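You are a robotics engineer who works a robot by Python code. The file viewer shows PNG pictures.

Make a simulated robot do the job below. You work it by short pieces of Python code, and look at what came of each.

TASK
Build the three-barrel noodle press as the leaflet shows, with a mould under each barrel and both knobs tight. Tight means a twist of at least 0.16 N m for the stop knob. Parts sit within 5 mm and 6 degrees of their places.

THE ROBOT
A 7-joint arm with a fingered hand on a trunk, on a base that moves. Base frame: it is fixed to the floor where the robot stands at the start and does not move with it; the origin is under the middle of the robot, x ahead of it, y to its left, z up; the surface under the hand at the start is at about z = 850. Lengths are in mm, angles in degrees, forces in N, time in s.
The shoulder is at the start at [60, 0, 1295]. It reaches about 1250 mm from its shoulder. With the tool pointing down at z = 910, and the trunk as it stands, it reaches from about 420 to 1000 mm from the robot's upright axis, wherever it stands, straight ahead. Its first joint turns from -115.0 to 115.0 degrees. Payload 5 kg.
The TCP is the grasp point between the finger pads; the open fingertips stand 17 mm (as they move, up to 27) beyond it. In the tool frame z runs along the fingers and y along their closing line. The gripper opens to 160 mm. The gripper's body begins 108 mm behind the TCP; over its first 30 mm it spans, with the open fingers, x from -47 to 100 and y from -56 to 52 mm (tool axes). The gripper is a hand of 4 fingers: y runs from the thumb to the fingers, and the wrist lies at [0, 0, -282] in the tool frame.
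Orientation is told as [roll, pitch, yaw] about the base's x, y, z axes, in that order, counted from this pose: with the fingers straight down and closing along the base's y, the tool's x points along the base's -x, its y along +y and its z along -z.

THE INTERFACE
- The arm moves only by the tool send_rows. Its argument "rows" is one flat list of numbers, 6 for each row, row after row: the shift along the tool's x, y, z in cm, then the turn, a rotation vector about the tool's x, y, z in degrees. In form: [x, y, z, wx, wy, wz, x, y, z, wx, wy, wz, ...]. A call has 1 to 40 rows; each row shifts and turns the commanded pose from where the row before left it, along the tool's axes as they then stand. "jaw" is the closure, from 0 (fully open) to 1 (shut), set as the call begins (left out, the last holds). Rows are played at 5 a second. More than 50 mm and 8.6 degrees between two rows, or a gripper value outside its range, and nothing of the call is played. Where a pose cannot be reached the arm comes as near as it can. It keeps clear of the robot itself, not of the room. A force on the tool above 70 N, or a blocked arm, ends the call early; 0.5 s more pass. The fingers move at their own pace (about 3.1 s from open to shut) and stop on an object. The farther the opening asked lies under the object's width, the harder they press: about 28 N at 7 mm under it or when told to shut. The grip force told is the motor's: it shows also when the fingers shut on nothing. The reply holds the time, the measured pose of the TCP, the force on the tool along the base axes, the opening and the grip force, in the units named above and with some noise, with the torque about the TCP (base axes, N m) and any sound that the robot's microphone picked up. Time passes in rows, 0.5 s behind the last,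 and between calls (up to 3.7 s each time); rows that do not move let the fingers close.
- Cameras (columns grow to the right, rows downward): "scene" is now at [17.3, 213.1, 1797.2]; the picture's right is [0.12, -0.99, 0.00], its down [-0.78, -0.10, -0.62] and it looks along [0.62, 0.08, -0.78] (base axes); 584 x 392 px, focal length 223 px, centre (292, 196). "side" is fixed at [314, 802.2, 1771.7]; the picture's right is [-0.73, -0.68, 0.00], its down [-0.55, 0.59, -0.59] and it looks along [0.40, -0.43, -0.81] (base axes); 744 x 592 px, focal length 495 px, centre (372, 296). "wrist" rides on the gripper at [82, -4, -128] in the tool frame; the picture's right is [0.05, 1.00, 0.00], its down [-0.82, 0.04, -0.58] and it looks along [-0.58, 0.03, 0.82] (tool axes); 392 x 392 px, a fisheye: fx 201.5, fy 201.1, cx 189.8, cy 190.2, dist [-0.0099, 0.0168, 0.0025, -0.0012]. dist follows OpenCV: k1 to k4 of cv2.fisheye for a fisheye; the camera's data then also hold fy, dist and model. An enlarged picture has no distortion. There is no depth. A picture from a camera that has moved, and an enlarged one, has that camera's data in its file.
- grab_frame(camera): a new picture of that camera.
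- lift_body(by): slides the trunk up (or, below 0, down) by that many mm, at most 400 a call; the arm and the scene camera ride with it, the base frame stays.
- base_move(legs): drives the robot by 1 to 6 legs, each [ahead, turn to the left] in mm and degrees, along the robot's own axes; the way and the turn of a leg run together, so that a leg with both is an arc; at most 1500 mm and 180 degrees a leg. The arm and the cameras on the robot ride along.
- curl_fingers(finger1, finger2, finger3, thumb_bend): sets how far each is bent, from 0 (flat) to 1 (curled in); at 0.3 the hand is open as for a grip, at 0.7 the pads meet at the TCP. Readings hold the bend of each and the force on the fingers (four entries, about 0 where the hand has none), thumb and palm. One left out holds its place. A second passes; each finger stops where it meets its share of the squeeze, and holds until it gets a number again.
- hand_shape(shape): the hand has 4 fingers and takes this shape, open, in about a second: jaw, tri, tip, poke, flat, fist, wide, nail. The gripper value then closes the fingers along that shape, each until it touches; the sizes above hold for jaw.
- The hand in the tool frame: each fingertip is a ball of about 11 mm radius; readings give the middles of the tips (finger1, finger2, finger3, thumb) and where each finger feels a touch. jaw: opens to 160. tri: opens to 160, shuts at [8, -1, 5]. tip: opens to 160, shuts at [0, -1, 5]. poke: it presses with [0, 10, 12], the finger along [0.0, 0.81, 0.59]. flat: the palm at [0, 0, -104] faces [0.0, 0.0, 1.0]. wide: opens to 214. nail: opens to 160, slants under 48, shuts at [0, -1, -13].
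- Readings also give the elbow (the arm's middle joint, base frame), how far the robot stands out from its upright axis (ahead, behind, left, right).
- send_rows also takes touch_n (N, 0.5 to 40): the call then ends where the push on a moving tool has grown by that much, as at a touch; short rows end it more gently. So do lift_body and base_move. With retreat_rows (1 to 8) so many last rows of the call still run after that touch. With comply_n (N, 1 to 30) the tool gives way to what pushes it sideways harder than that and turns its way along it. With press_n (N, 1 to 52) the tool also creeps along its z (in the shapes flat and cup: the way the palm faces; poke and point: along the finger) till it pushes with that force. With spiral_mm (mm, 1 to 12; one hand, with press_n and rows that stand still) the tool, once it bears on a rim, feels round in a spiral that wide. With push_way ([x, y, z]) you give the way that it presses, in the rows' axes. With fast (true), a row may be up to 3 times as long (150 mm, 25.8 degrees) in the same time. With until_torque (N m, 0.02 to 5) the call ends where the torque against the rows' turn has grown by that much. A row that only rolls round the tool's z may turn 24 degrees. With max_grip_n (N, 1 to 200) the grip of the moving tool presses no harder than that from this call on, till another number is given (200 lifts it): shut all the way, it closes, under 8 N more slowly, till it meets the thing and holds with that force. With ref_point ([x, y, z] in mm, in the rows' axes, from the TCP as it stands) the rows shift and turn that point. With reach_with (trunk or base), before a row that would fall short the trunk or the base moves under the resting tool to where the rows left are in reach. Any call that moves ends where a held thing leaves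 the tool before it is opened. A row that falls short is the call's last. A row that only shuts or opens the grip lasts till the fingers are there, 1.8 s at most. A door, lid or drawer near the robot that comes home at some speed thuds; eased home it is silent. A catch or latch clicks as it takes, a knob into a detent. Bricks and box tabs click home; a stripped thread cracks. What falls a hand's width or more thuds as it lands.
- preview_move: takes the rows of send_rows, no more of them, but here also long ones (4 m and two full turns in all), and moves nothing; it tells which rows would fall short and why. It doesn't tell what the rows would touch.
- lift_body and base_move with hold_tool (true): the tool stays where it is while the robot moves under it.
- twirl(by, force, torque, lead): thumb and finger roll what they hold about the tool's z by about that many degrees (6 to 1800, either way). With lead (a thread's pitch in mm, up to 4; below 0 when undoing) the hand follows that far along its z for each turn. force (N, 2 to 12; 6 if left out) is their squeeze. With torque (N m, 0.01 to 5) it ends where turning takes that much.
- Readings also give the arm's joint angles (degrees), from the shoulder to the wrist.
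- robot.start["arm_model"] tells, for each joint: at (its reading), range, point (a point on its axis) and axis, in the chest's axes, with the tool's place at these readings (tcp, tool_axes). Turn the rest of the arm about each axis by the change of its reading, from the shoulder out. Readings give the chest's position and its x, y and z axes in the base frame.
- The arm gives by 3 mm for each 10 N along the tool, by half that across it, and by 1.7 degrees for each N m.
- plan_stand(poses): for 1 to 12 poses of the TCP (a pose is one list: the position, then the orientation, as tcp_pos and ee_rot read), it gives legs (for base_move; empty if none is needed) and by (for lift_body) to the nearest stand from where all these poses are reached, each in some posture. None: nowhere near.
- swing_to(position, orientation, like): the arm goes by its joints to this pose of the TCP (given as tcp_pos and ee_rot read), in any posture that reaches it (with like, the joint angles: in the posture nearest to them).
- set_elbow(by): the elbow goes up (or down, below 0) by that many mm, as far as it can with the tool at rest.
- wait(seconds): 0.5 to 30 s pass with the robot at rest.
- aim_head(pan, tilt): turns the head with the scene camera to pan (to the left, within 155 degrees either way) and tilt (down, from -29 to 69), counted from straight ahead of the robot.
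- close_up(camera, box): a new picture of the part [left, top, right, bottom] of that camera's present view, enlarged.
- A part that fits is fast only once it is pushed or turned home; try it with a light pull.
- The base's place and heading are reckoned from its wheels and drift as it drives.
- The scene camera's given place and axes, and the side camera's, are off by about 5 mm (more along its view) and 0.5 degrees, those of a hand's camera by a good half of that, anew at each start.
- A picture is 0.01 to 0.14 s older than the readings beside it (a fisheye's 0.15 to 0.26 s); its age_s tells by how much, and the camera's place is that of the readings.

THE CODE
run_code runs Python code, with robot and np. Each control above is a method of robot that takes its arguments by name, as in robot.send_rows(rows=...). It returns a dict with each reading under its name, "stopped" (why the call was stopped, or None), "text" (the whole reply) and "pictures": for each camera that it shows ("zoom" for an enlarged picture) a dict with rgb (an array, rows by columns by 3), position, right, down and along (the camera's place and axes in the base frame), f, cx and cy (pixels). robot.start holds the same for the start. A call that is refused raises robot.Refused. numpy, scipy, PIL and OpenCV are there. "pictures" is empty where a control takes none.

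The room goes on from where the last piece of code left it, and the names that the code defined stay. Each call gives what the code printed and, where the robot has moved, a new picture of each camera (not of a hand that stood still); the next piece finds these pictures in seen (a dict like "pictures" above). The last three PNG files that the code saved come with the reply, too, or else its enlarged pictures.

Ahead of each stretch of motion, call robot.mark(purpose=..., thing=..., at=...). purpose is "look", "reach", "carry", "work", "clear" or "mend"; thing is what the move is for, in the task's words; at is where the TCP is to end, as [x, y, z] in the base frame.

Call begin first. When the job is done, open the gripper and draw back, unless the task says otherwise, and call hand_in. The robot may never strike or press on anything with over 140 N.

Request:
begin()

```text
The code runs in /workdir/runs/start0.
t: 0.0
tcp_pos: [639.6, 105.8, 1144.5]
ee_rot: [0.1, 0.0, -0.1]
contact_force: [0.1, 0.2, 0.1]
torque: [0.01, 0.04, -0.03]
gripper_width: 160.0
grasp_force: 0.1
shape: jaw
bend: [0.3, 0.3, 0.3, 0.3]
finger forces: [0.0, 0.1, 0.0, 0.0, 0.0, 0.1]
fingertips: [[29.6, 89.6, 7.3], [0.0, 90.2, 6.9], [-29.8, 89.5, 6.8], [0.1, -92.2, 4.2]]
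joint angles: [1.9, 24.8, 14.9, 112.8, -9.1, 43.5, -71.7]
elbow: [306.9, 1.3, 1733.3]
trunk travel left (down, up): [-650.0, 340.0]
robot x, y, heading: [0.3, -3.9, -0.2]
stands out: [705.0, 310.0, 350.0, 350.0]
chest position: [0.7, -0.3, 1295.0]
chest axes: [[1.0, 0.0, -0.0001], [0.0, 1.0, -0.0001], [0.0001, 0.0001, 1.0]]
head pan, tilt: [7.2, 51.5]
at 0 s; pictures: scene, wrist, side
```

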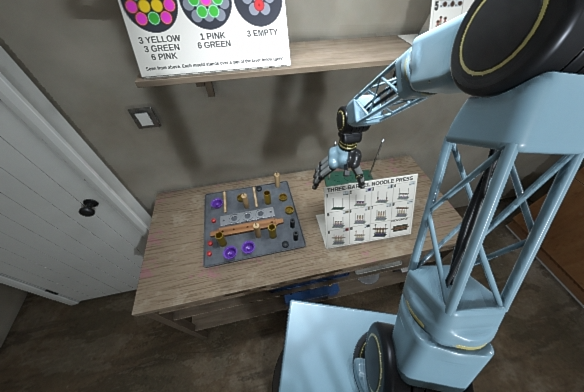

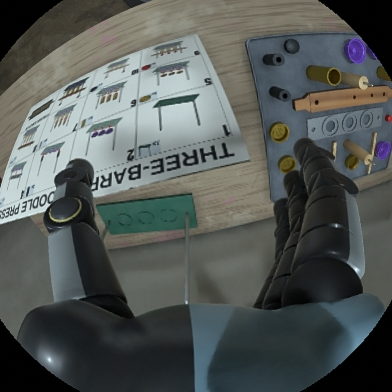

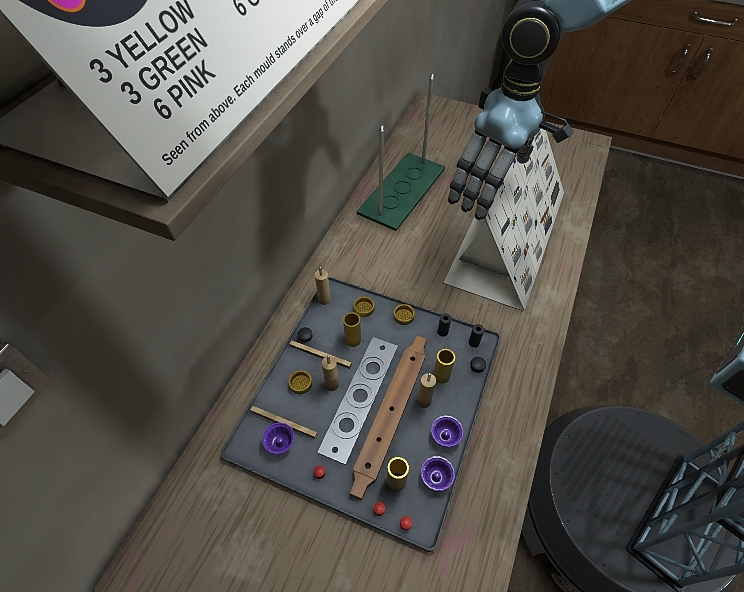

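```python
from PIL import Image
import os, json
def save(pic, name, scale=1):
    im = Image.fromarray(np.asarray(pic['rgb']).astype('uint8'))
    if scale!=1: im = im.resize((int(im.width*scale), int(im.height*scale)), Image.LANCZOS)
    im.save(name)
def cu(cam, box, name=None, scale=1):
    r = robot.close_up(camera=cam, box=box)
    p = r['pictures']['zoom']
    if name: save(p, name, scale)
    return p
print(robot.start.keys())
print(robot.start['arm_model'])
p=cu('scene',[320,168,424,252],'a.png')
print(p['rgb'].shape, {k:v for k,v in p.items() if k!='rgb'})
p=cu('scene',[195,168,315,272],'b.png')
p=cu('side',[210,260,510,560],'c.png')
```

```text
dict_keys(['stopped', 'text', 't', 'tcp_pos', 'ee_rot', 'contact_force', 'torque', 'gripper_width', 'grasp_force', 'shape', 'bend', 'finger forces', 'fingertips', 'joint angles', 'elbow', 'trunk travel left (down, up)', 'robot x, y, heading', 'stands out', 'chest position', 'chest axes', 'head pan, tilt', 'pictures', 'arm_model'])
{'at': [1.86, 24.8, 14.91, 112.8, -9.08, 43.49, -71.65], 'range': [[-112.0, 112.0], [-18.0, 155.0], [-147.0, 147.0], [2.0, 147.0], [-164.0, 164.0], [-115.0, 115.0], [-172.0, 172.0]], 'point': [[59.9, -0.1, -99.9], [59.9, -0.1, 0.1], [122.7, -2.2, 136.0], [307.4, 2.9, 435.7], [435.3, 38.1, 358.1], [640.0, 105.8, 130.8], [640.1, 105.8, 60.8]], 'axis': [[0.0001, 0.0001, -1.0], [0.0324, 0.9995, 0.0001], [0.4192, -0.0137, 0.9078], [-0.2022, 0.9734, 0.108], [0.6535, 0.2162, -0.7254], [-0.3147, 0.9492, -0.0006], [0.0003, -0.0005, -1.0]], 'slides': [False, False, False, False, False, False, False], 'tcp': [640.1, 105.7, -150.9], 'tool_axes': [[-1.0, 0.0, -0.0003], [0.0, 1.0, -0.0005], [0.0003, -0.0005, -1.0]]}
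(392, 584, 3) {'position': array([  17.3,  213.1, 1797.2]), 'right': array([ 1.248e-01, -9.922e-01,  1.000e-04]), 'down': array([-0.7769, -0.0978, -0.622 ]), 'along': array([ 0.6171,  0.0775, -0.783 ]), 'f': 1039.8, 'cx': -81.3, 'cy': 130.7, 'age_s': 0.033}
at 0 s; pictures: a.png, b.png, c.png
```

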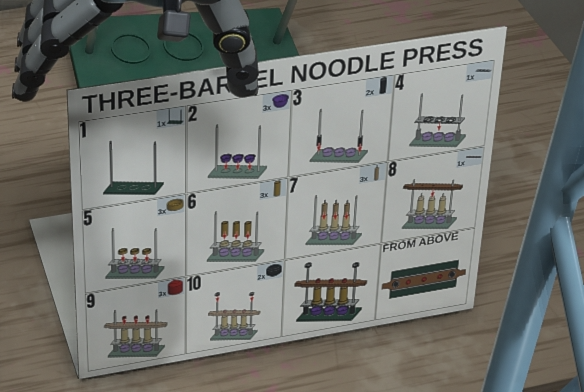

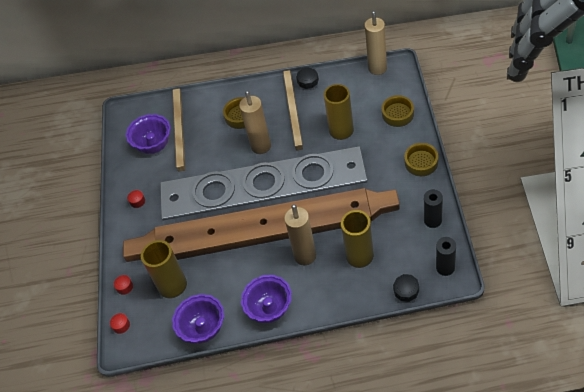

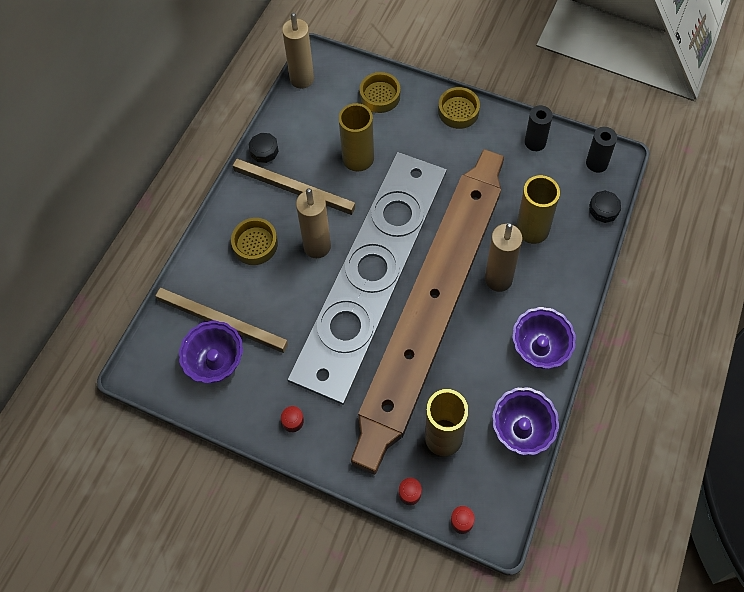

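```python
p=cu('scene',[326,183,378,218],'a.png',2)
p=cu('scene',[326,212,378,250],'b.png',2)
p=cu('scene',[368,174,420,242],'c.png',2.5)
```

```text
at 0 s; pictures: a.png, b.png, c.png
```

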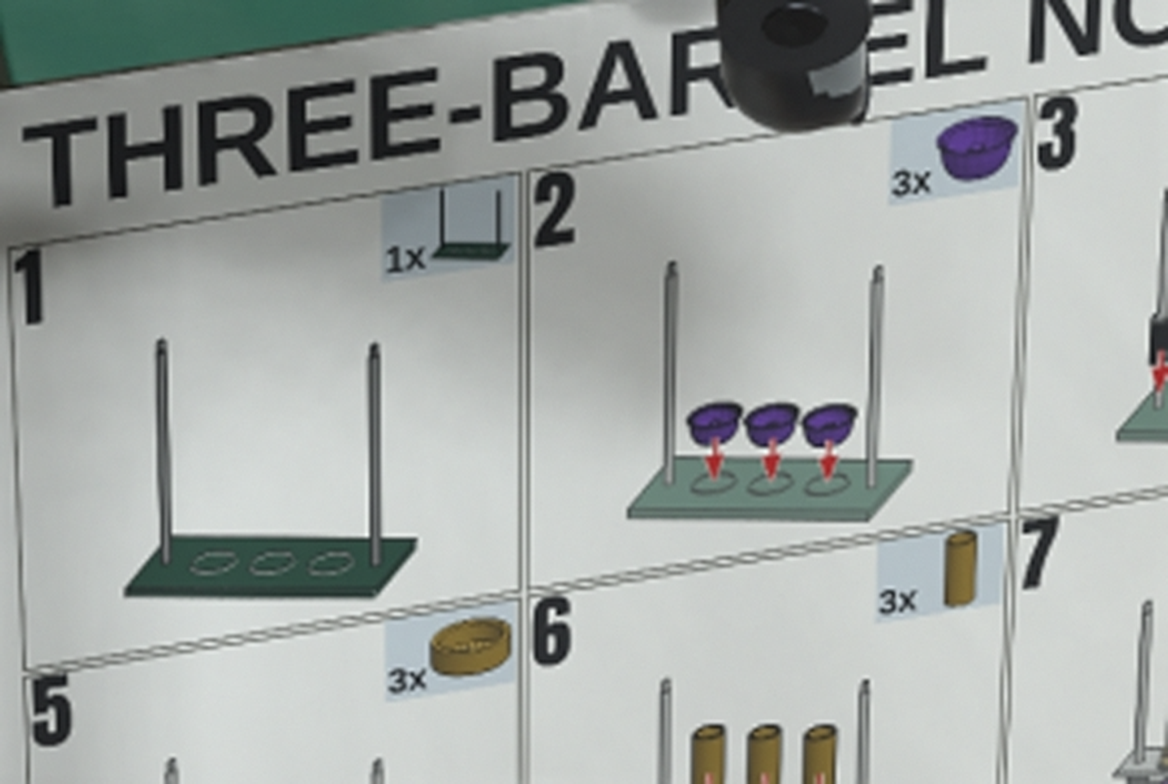

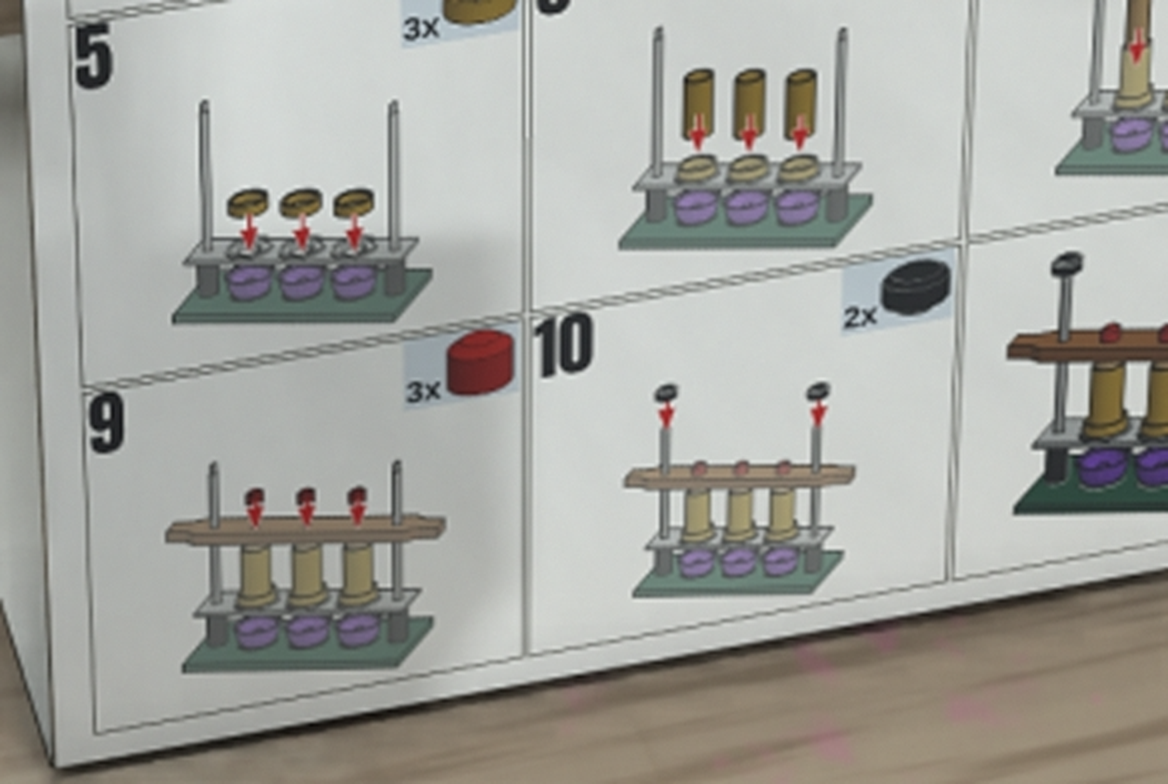

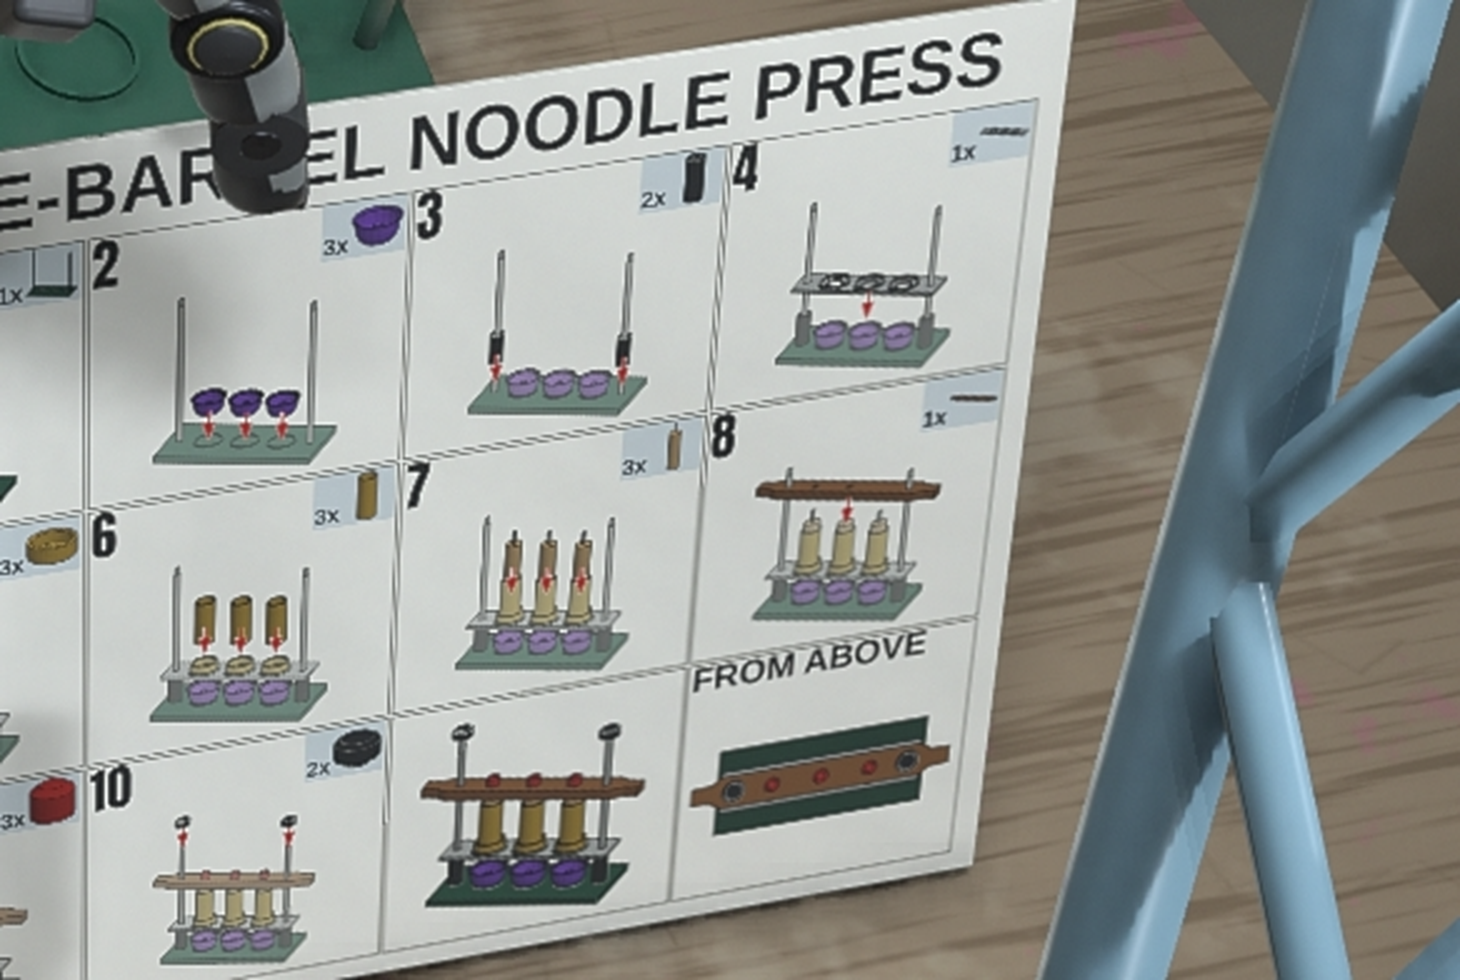

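```python
p=cu('wrist',[0,30,250,230],'a.png',2.5)
p=cu('side',[340,60,470,240],'b.png',1.5)
p=cu('scene',[110,0,300,90],'c.png',1.5)
```

```text
at 0 s; pictures: a.png, b.png, c.png
```

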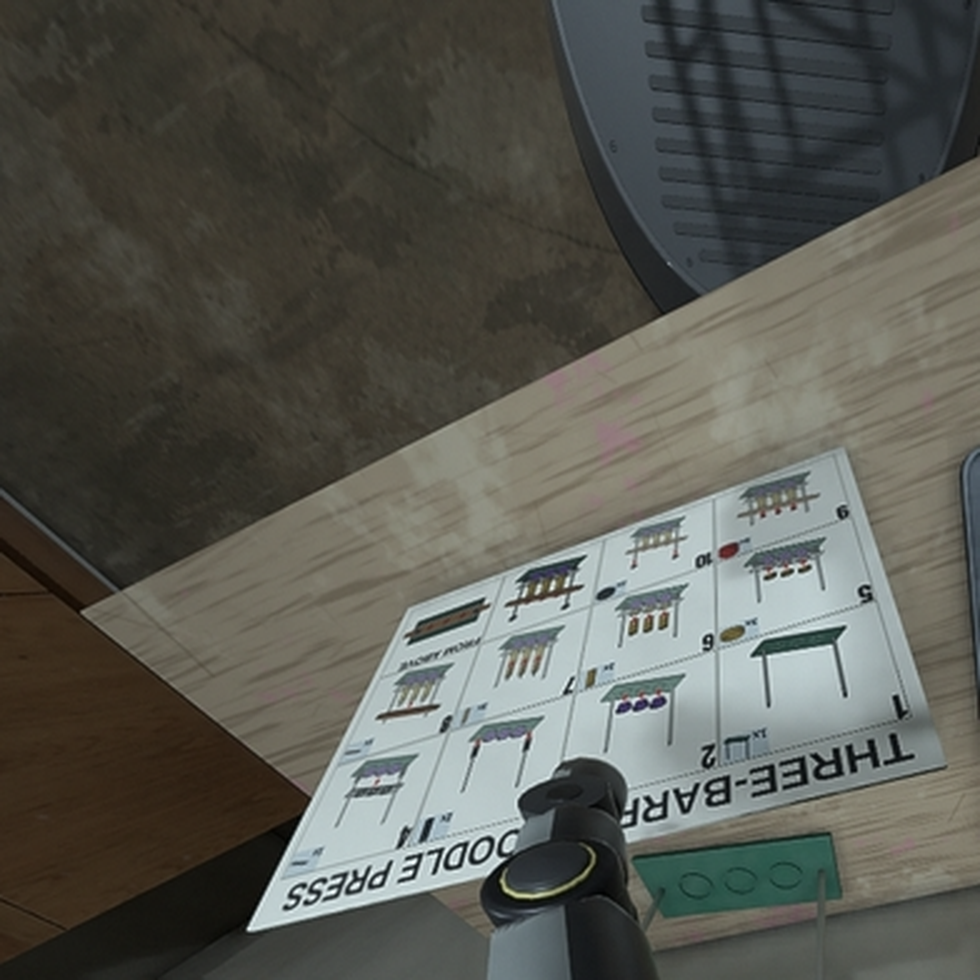

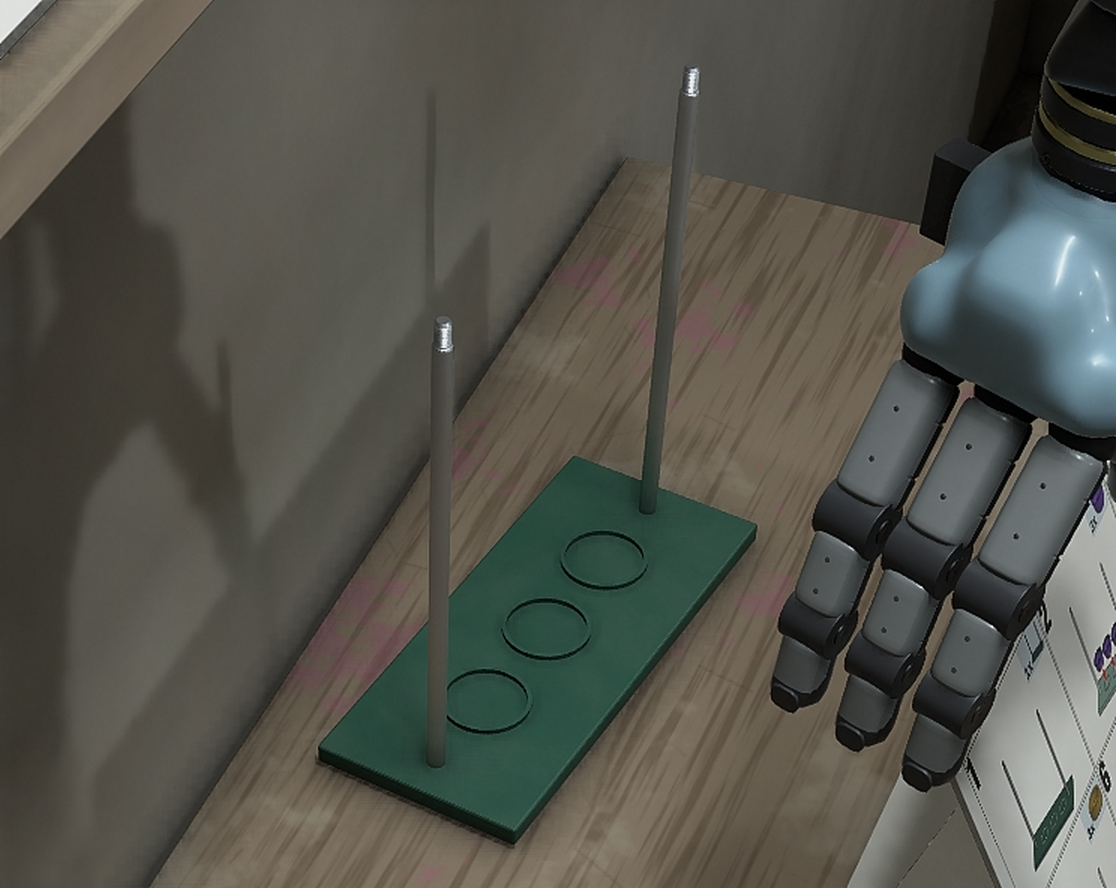

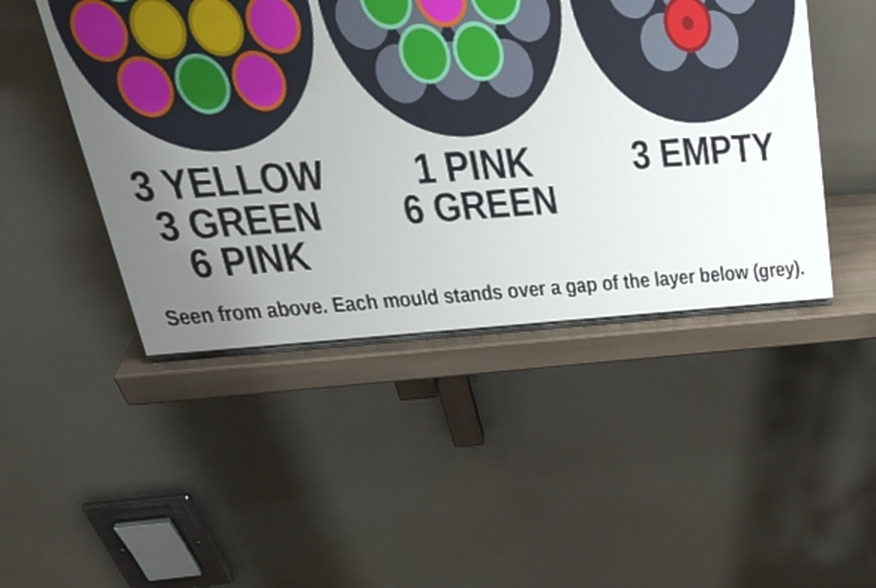

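```python
P0={}
P0['s1']=cu('side',[280,255,404,354],'a.png',1.5)
P0['s2']=cu('side',[385,295,509,394],'b.png',1.5)
P0['s3']=cu('side',[235,335,359,434],'c.png',1.5)
for k in P0: print(k,{a:b for a,b in P0[k].items() if a!='rgb'}, P0[k]['rgb'].shape)
```

```text
s1 {'position': array([ 314. ,  802.2, 1771.7]), 'right': array([-0.7307, -0.6827,  0.    ]), 'down': array([-0.5523,  0.5911, -0.5879]), 'along': array([ 0.4014, -0.4296, -0.8089]), 'f': 2959.8, 'cx': 551.4, 'cy': 245.2, 'age_s': 0.074} (592, 744, 3)
s2 {'position': array([ 314. ,  802.2, 1771.7]), 'right': array([-0.7307, -0.6827,  0.    ]), 'down': array([-0.5523,  0.5911, -0.5879]), 'along': array([ 0.4014, -0.4296, -0.8089]), 'f': 2959.8, 'cx': -76.5, 'cy': 6.0, 'age_s': 0.074} (592, 744, 3)
s3 {'position': array([ 314. ,  802.2, 1771.7]), 'right': array([-0.7307, -0.6827,  0.    ]), 'down': array([-0.5523,  0.5911, -0.5879]), 'along': array([ 0.4014, -0.4296, -0.8089]), 'f': 2959.8, 'cx': 820.5, 'cy': -233.2, 'age_s': 0.074} (592, 744, 3)
at 0 s; pictures: a.png, b.png, c.png
```

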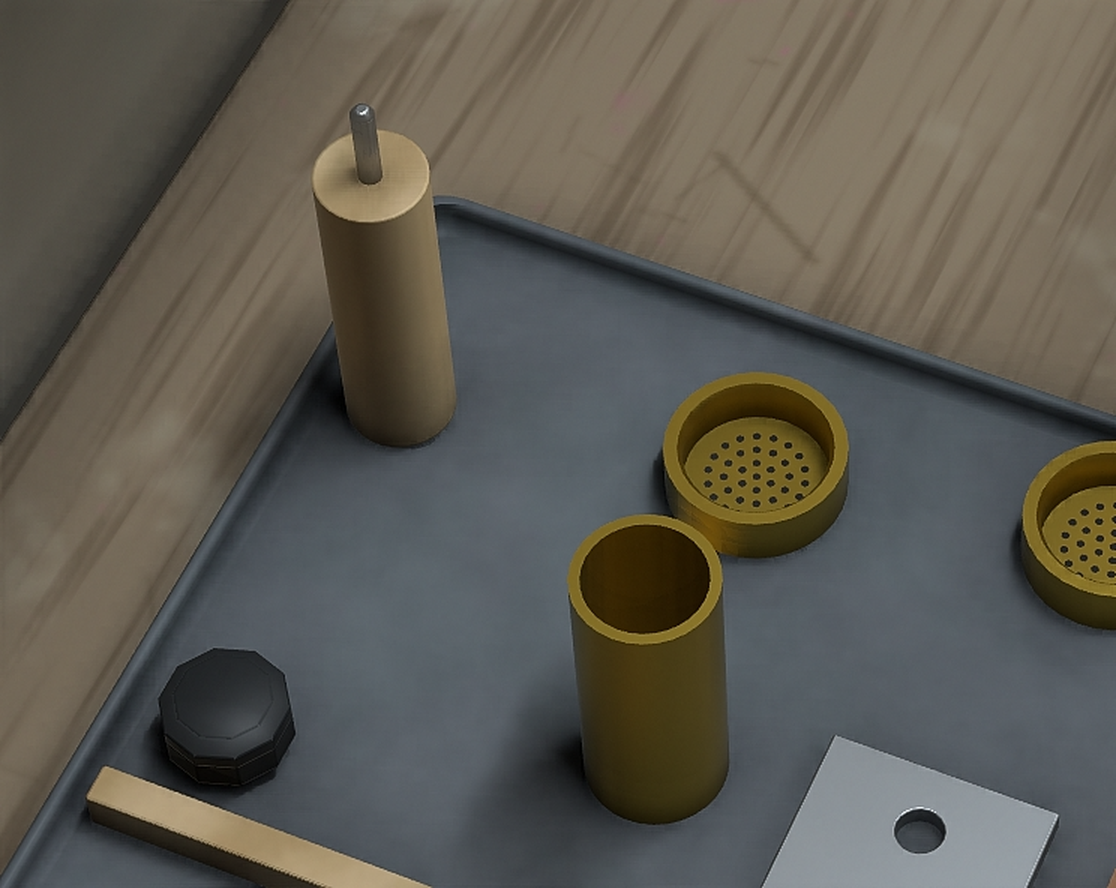

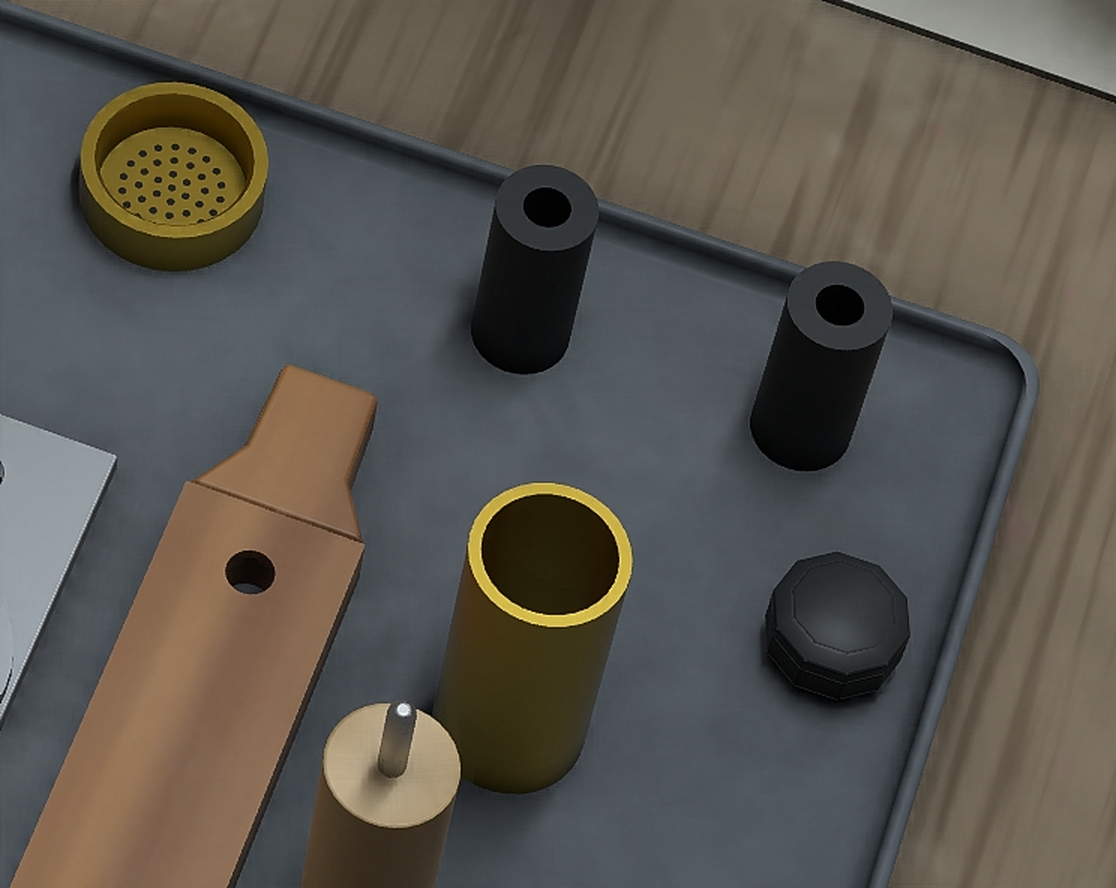

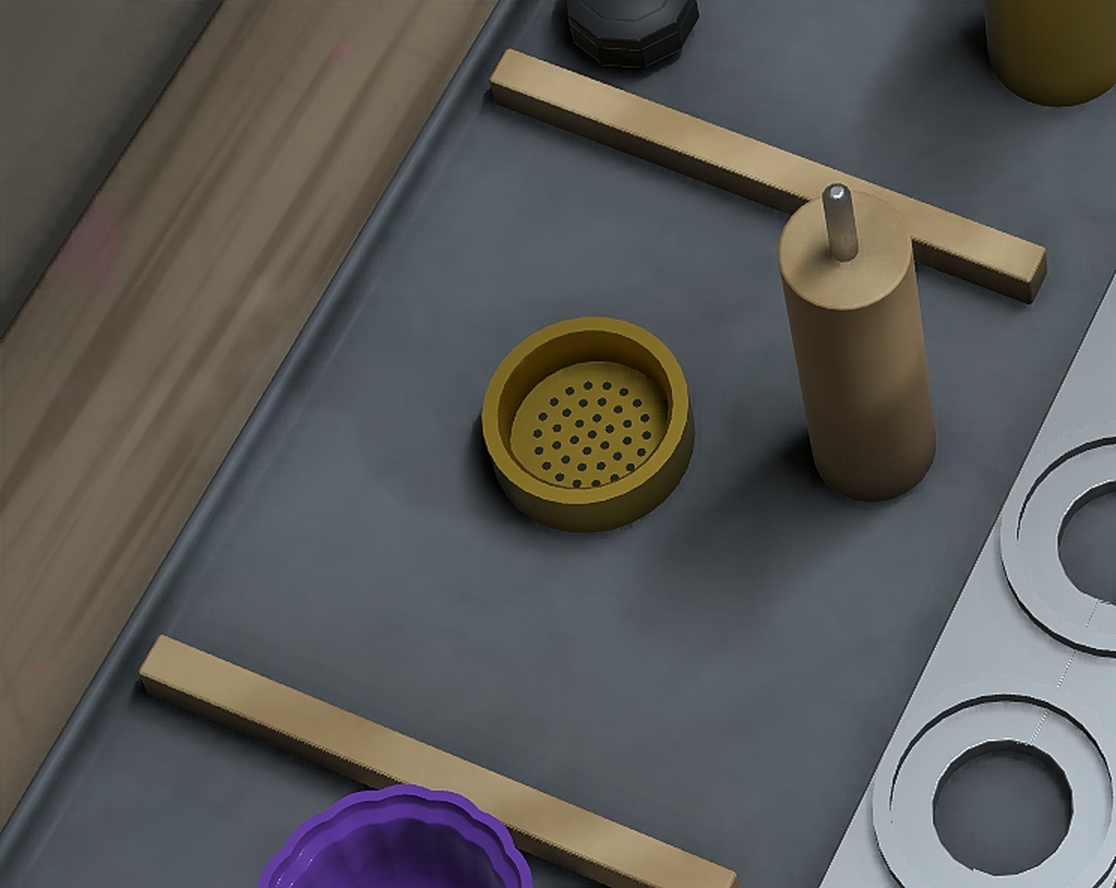

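```python
P0['s4']=cu('side',[245,405,369,504],'a.png',1.5)
P0['s5']=cu('side',[345,440,469,539],'b.png',1.5)
P0['s6']=cu('side',[345,360,469,459],'c.png',1.5)
```

```text
at 0 s; pictures: a.png, b.png, c.png
```

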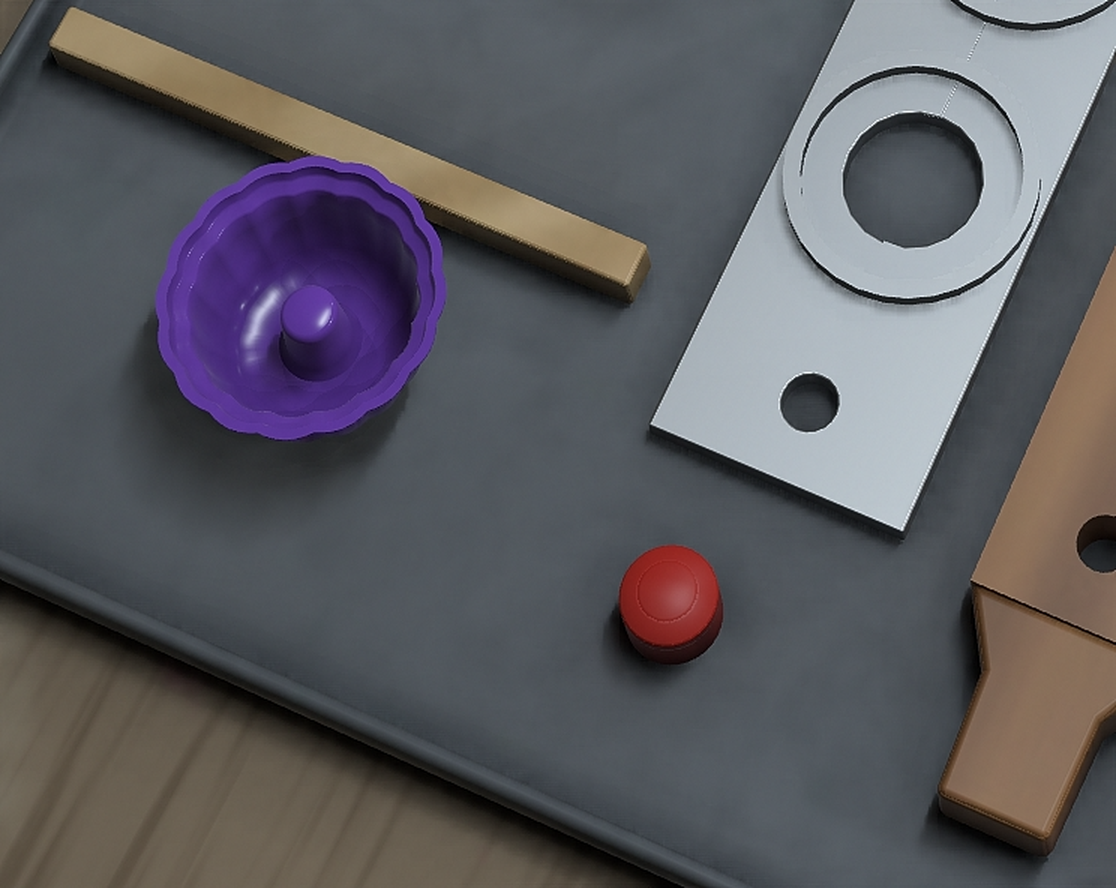

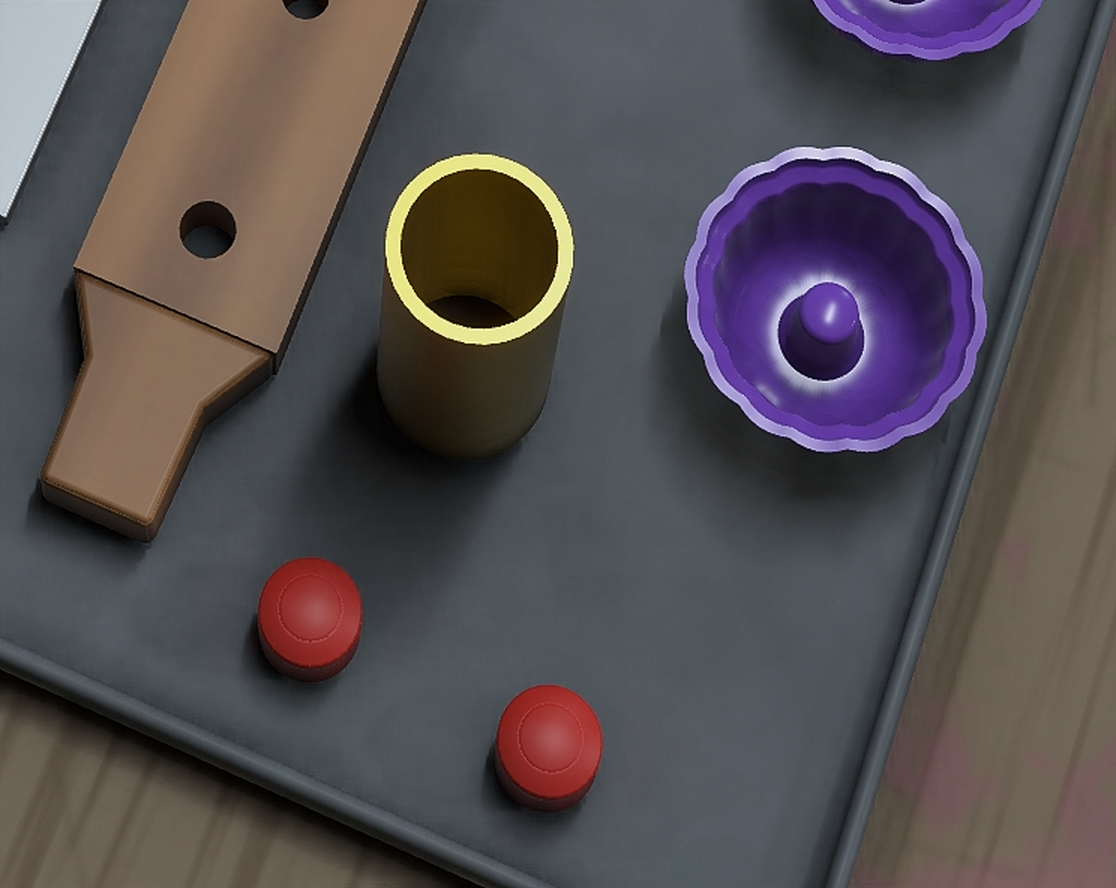

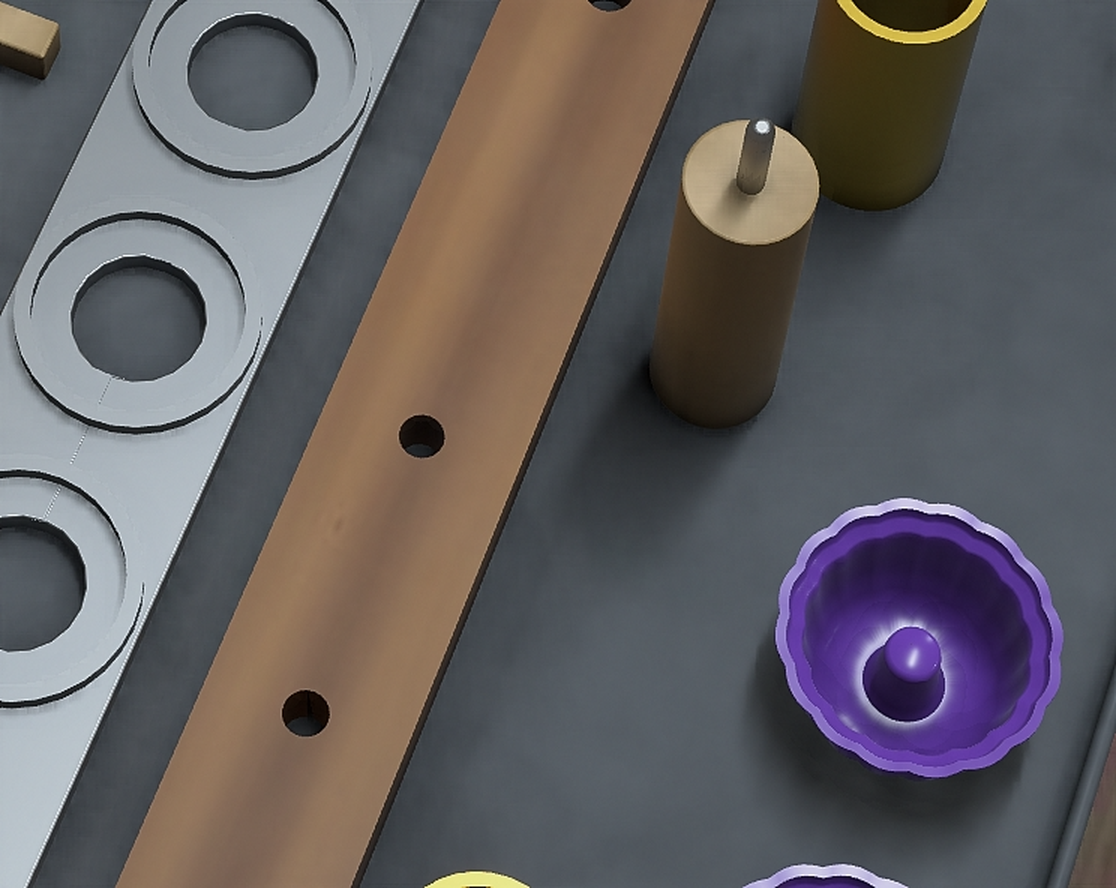

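```python
P0['s7']=cu('side',[360,335,460,415],'a.png',1.5)
P0['c1']=cu('scene',[225,205,295,252],'b.png',2)
P0['w1']=cu('wrist',[280,50,390,160],'c.png',2.5)
```

```text
at 0 s; pictures: a.png, b.png, c.png
```

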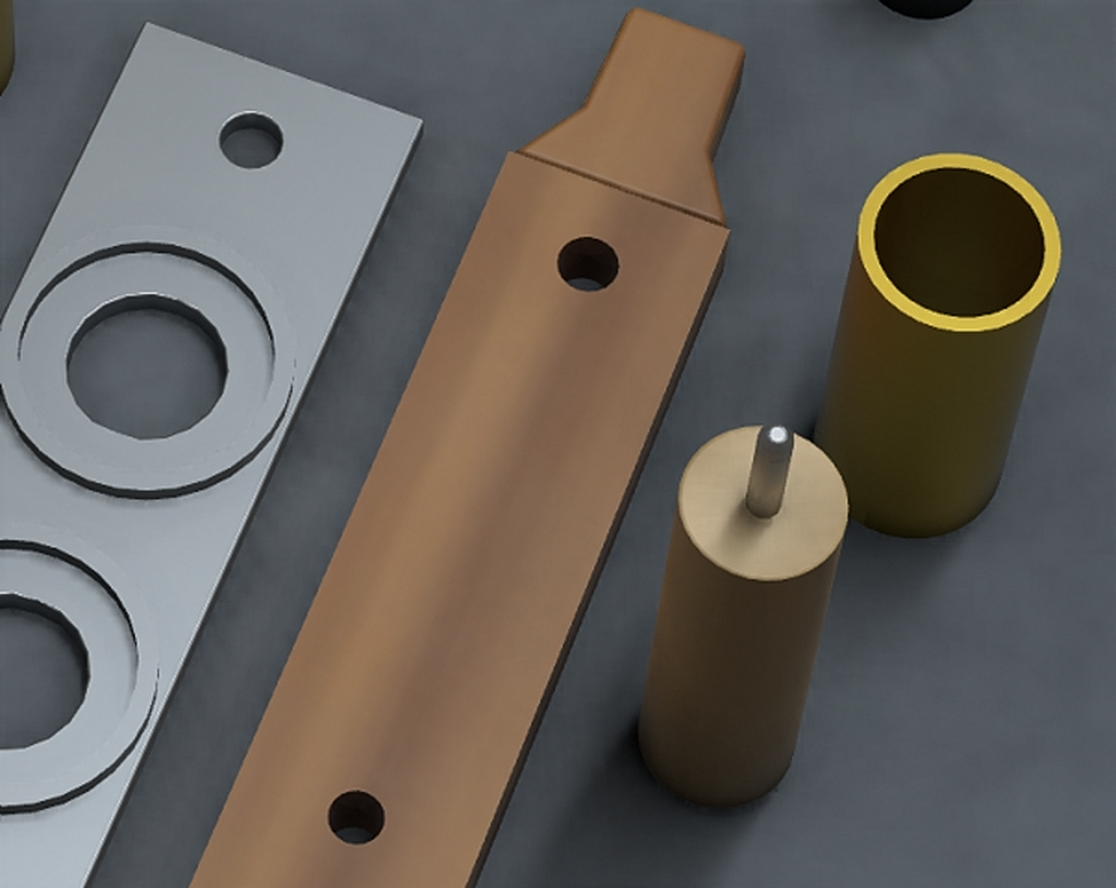

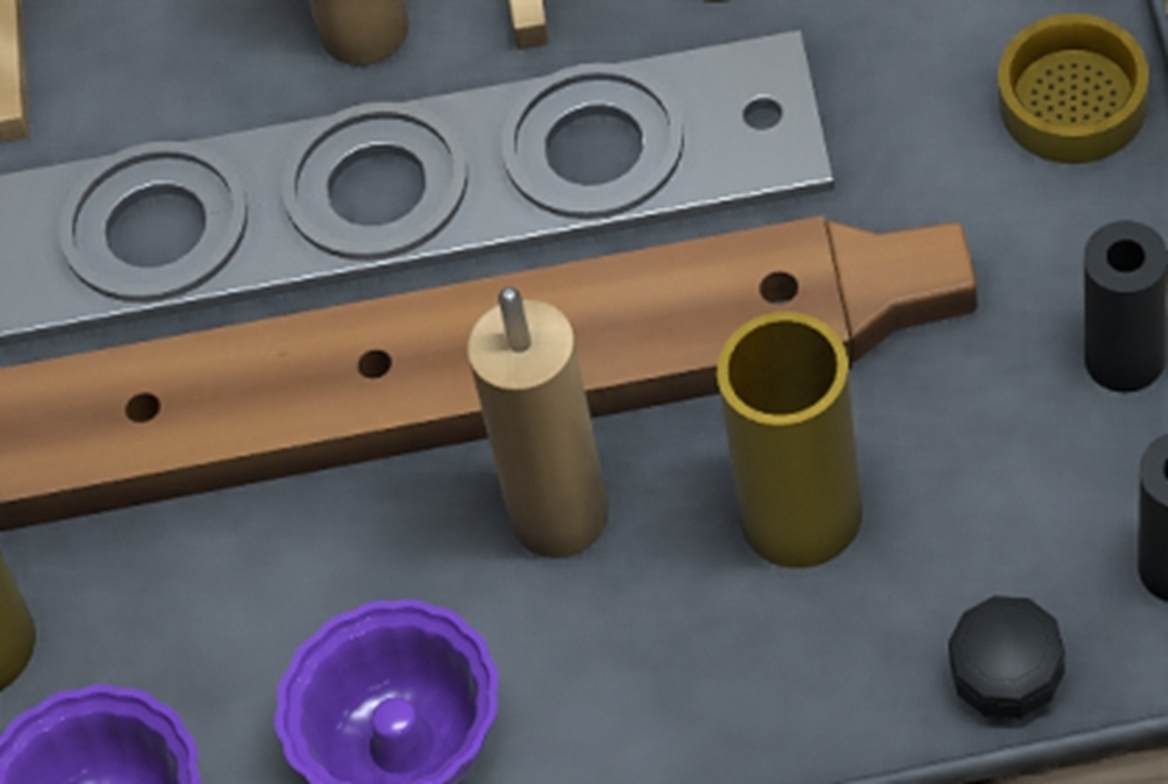

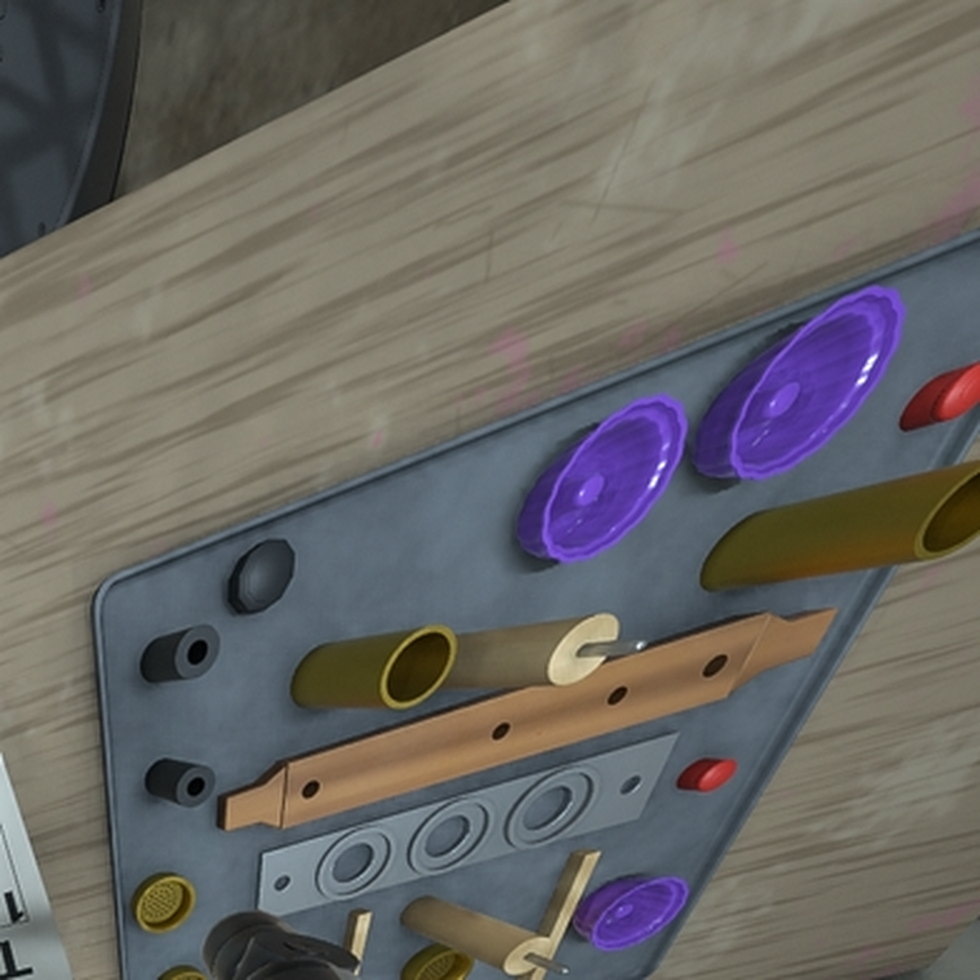

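```python
import cv2
from scipy.spatial.transform import Rotation as Rot
from scipy.optimize import least_squares
from scipy import ndimage as ndi
np.set_printoptions(precision=2, suppress=True, linewidth=160)
def camR(p):
    R=np.array([p['right'],p['down'],p['along']],float).T
    U,_,Vt=np.linalg.svd(R); return U@Vt
def ray(p,u,v):
    if 'dist' in p and p.get('dist') is not None and p.get('model','').startswith('fish'):
        K=np.array([[p['f'],0,p['cx']],[0,p['fy'],p['cy']],[0,0,1.]])
        x=cv2.fisheye.undistortPoints(np.array([[[u,v]]],float),K,np.array(p['dist'],float))[0,0]
        d=np.array([x[0],x[1],1])
    else:
        d=np.array([(u-p['cx'])/p['f'],(v-p['cy'])/p.get('fy',p['f']),1])
    d=camR(p)@d
    return np.array(p['position'],float), d/np.linalg.norm(d)
def proj(p,P):
    P=np.atleast_2d(np.array(P,float))
    c=(P-np.array(p['position']))@camR(p)
    if 'dist' in p and p.get('dist') is not None and p.get('model','').startswith('fish'):
        r=np.hypot(c[:,0],c[:,1]); th=np.arctan2(r,c[:,2]); k=p['dist']
        td=th*(1+k[0]*th**2+k[1]*th**4+k[2]*th**6+k[3]*th**8)
        return np.c_[p['cx']+p['f']*td*c[:,0]/r, p['cy']+p['fy']*td*c[:,1]/r]
    return np.c_[p['cx']+p['f']*c[:,0]/c[:,2], p['cy']+p.get('fy',p['f'])*c[:,1]/c[:,2]]
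def onz(p,u,v,z):
    o,d=ray(p,u,v); return o+d*(z-o[2])/d[2]
def tri(obs):
    A=np.zeros((3,3));b=np.zeros(3);rs=[]
    for p,u,v in obs:
        o,d=ray(p,u,v);M=np.eye(3)-np.outer(d,d);A+=M;b+=M@o;rs.append((o,M))
    X=np.linalg.solve(A,b)
    return X,[round(float(np.linalg.norm(M@(X-o))),1) for o,M in rs]
S0=robot.start['pictures']
print({k:v for k,v in S0['wrist'].items() if k!='rgb'})
print({k:v for k,v in P0['w1'].items() if k!='rgb'})
P0['sb']=cu('side',[340,60,470,240])
P0['cb']=cu('scene',[310,125,410,192],'a.png',2)
P0['wb']=cu('wrist',[90,170,230,310],'b.png',2.5)
P0['sl']=cu('side',[400,90,640,320],'c.png',1.5)
```

```text
{'position': array([ 559.7,  101.6, 1271.6]), 'right': array([-0.05,  1.  , -0.  ]), 'down': array([0.82, 0.04, 0.58]), 'along': array([ 0.58,  0.03, -0.82]), 'f': 201.5, 'cx': 189.8, 'cy': 190.2, 'fy': 201.1, 'dist': array([-0.01,  0.02,  0.  , -0.  ]), 'model': 'fisheye', 'age_s': 0.216}
{'position': array([ 559.7,  101.6, 1271.6]), 'right': array([-0.05,  1.  , -0.  ]), 'down': array([0.82, 0.04, 0.58]), 'along': array([ 0.58,  0.03, -0.82]), 'f': 197.8, 'cx': -32.4, 'cy': 424.0, 'age_s': 0.216}
at 0 s; pictures: a.png, b.png, c.png
```

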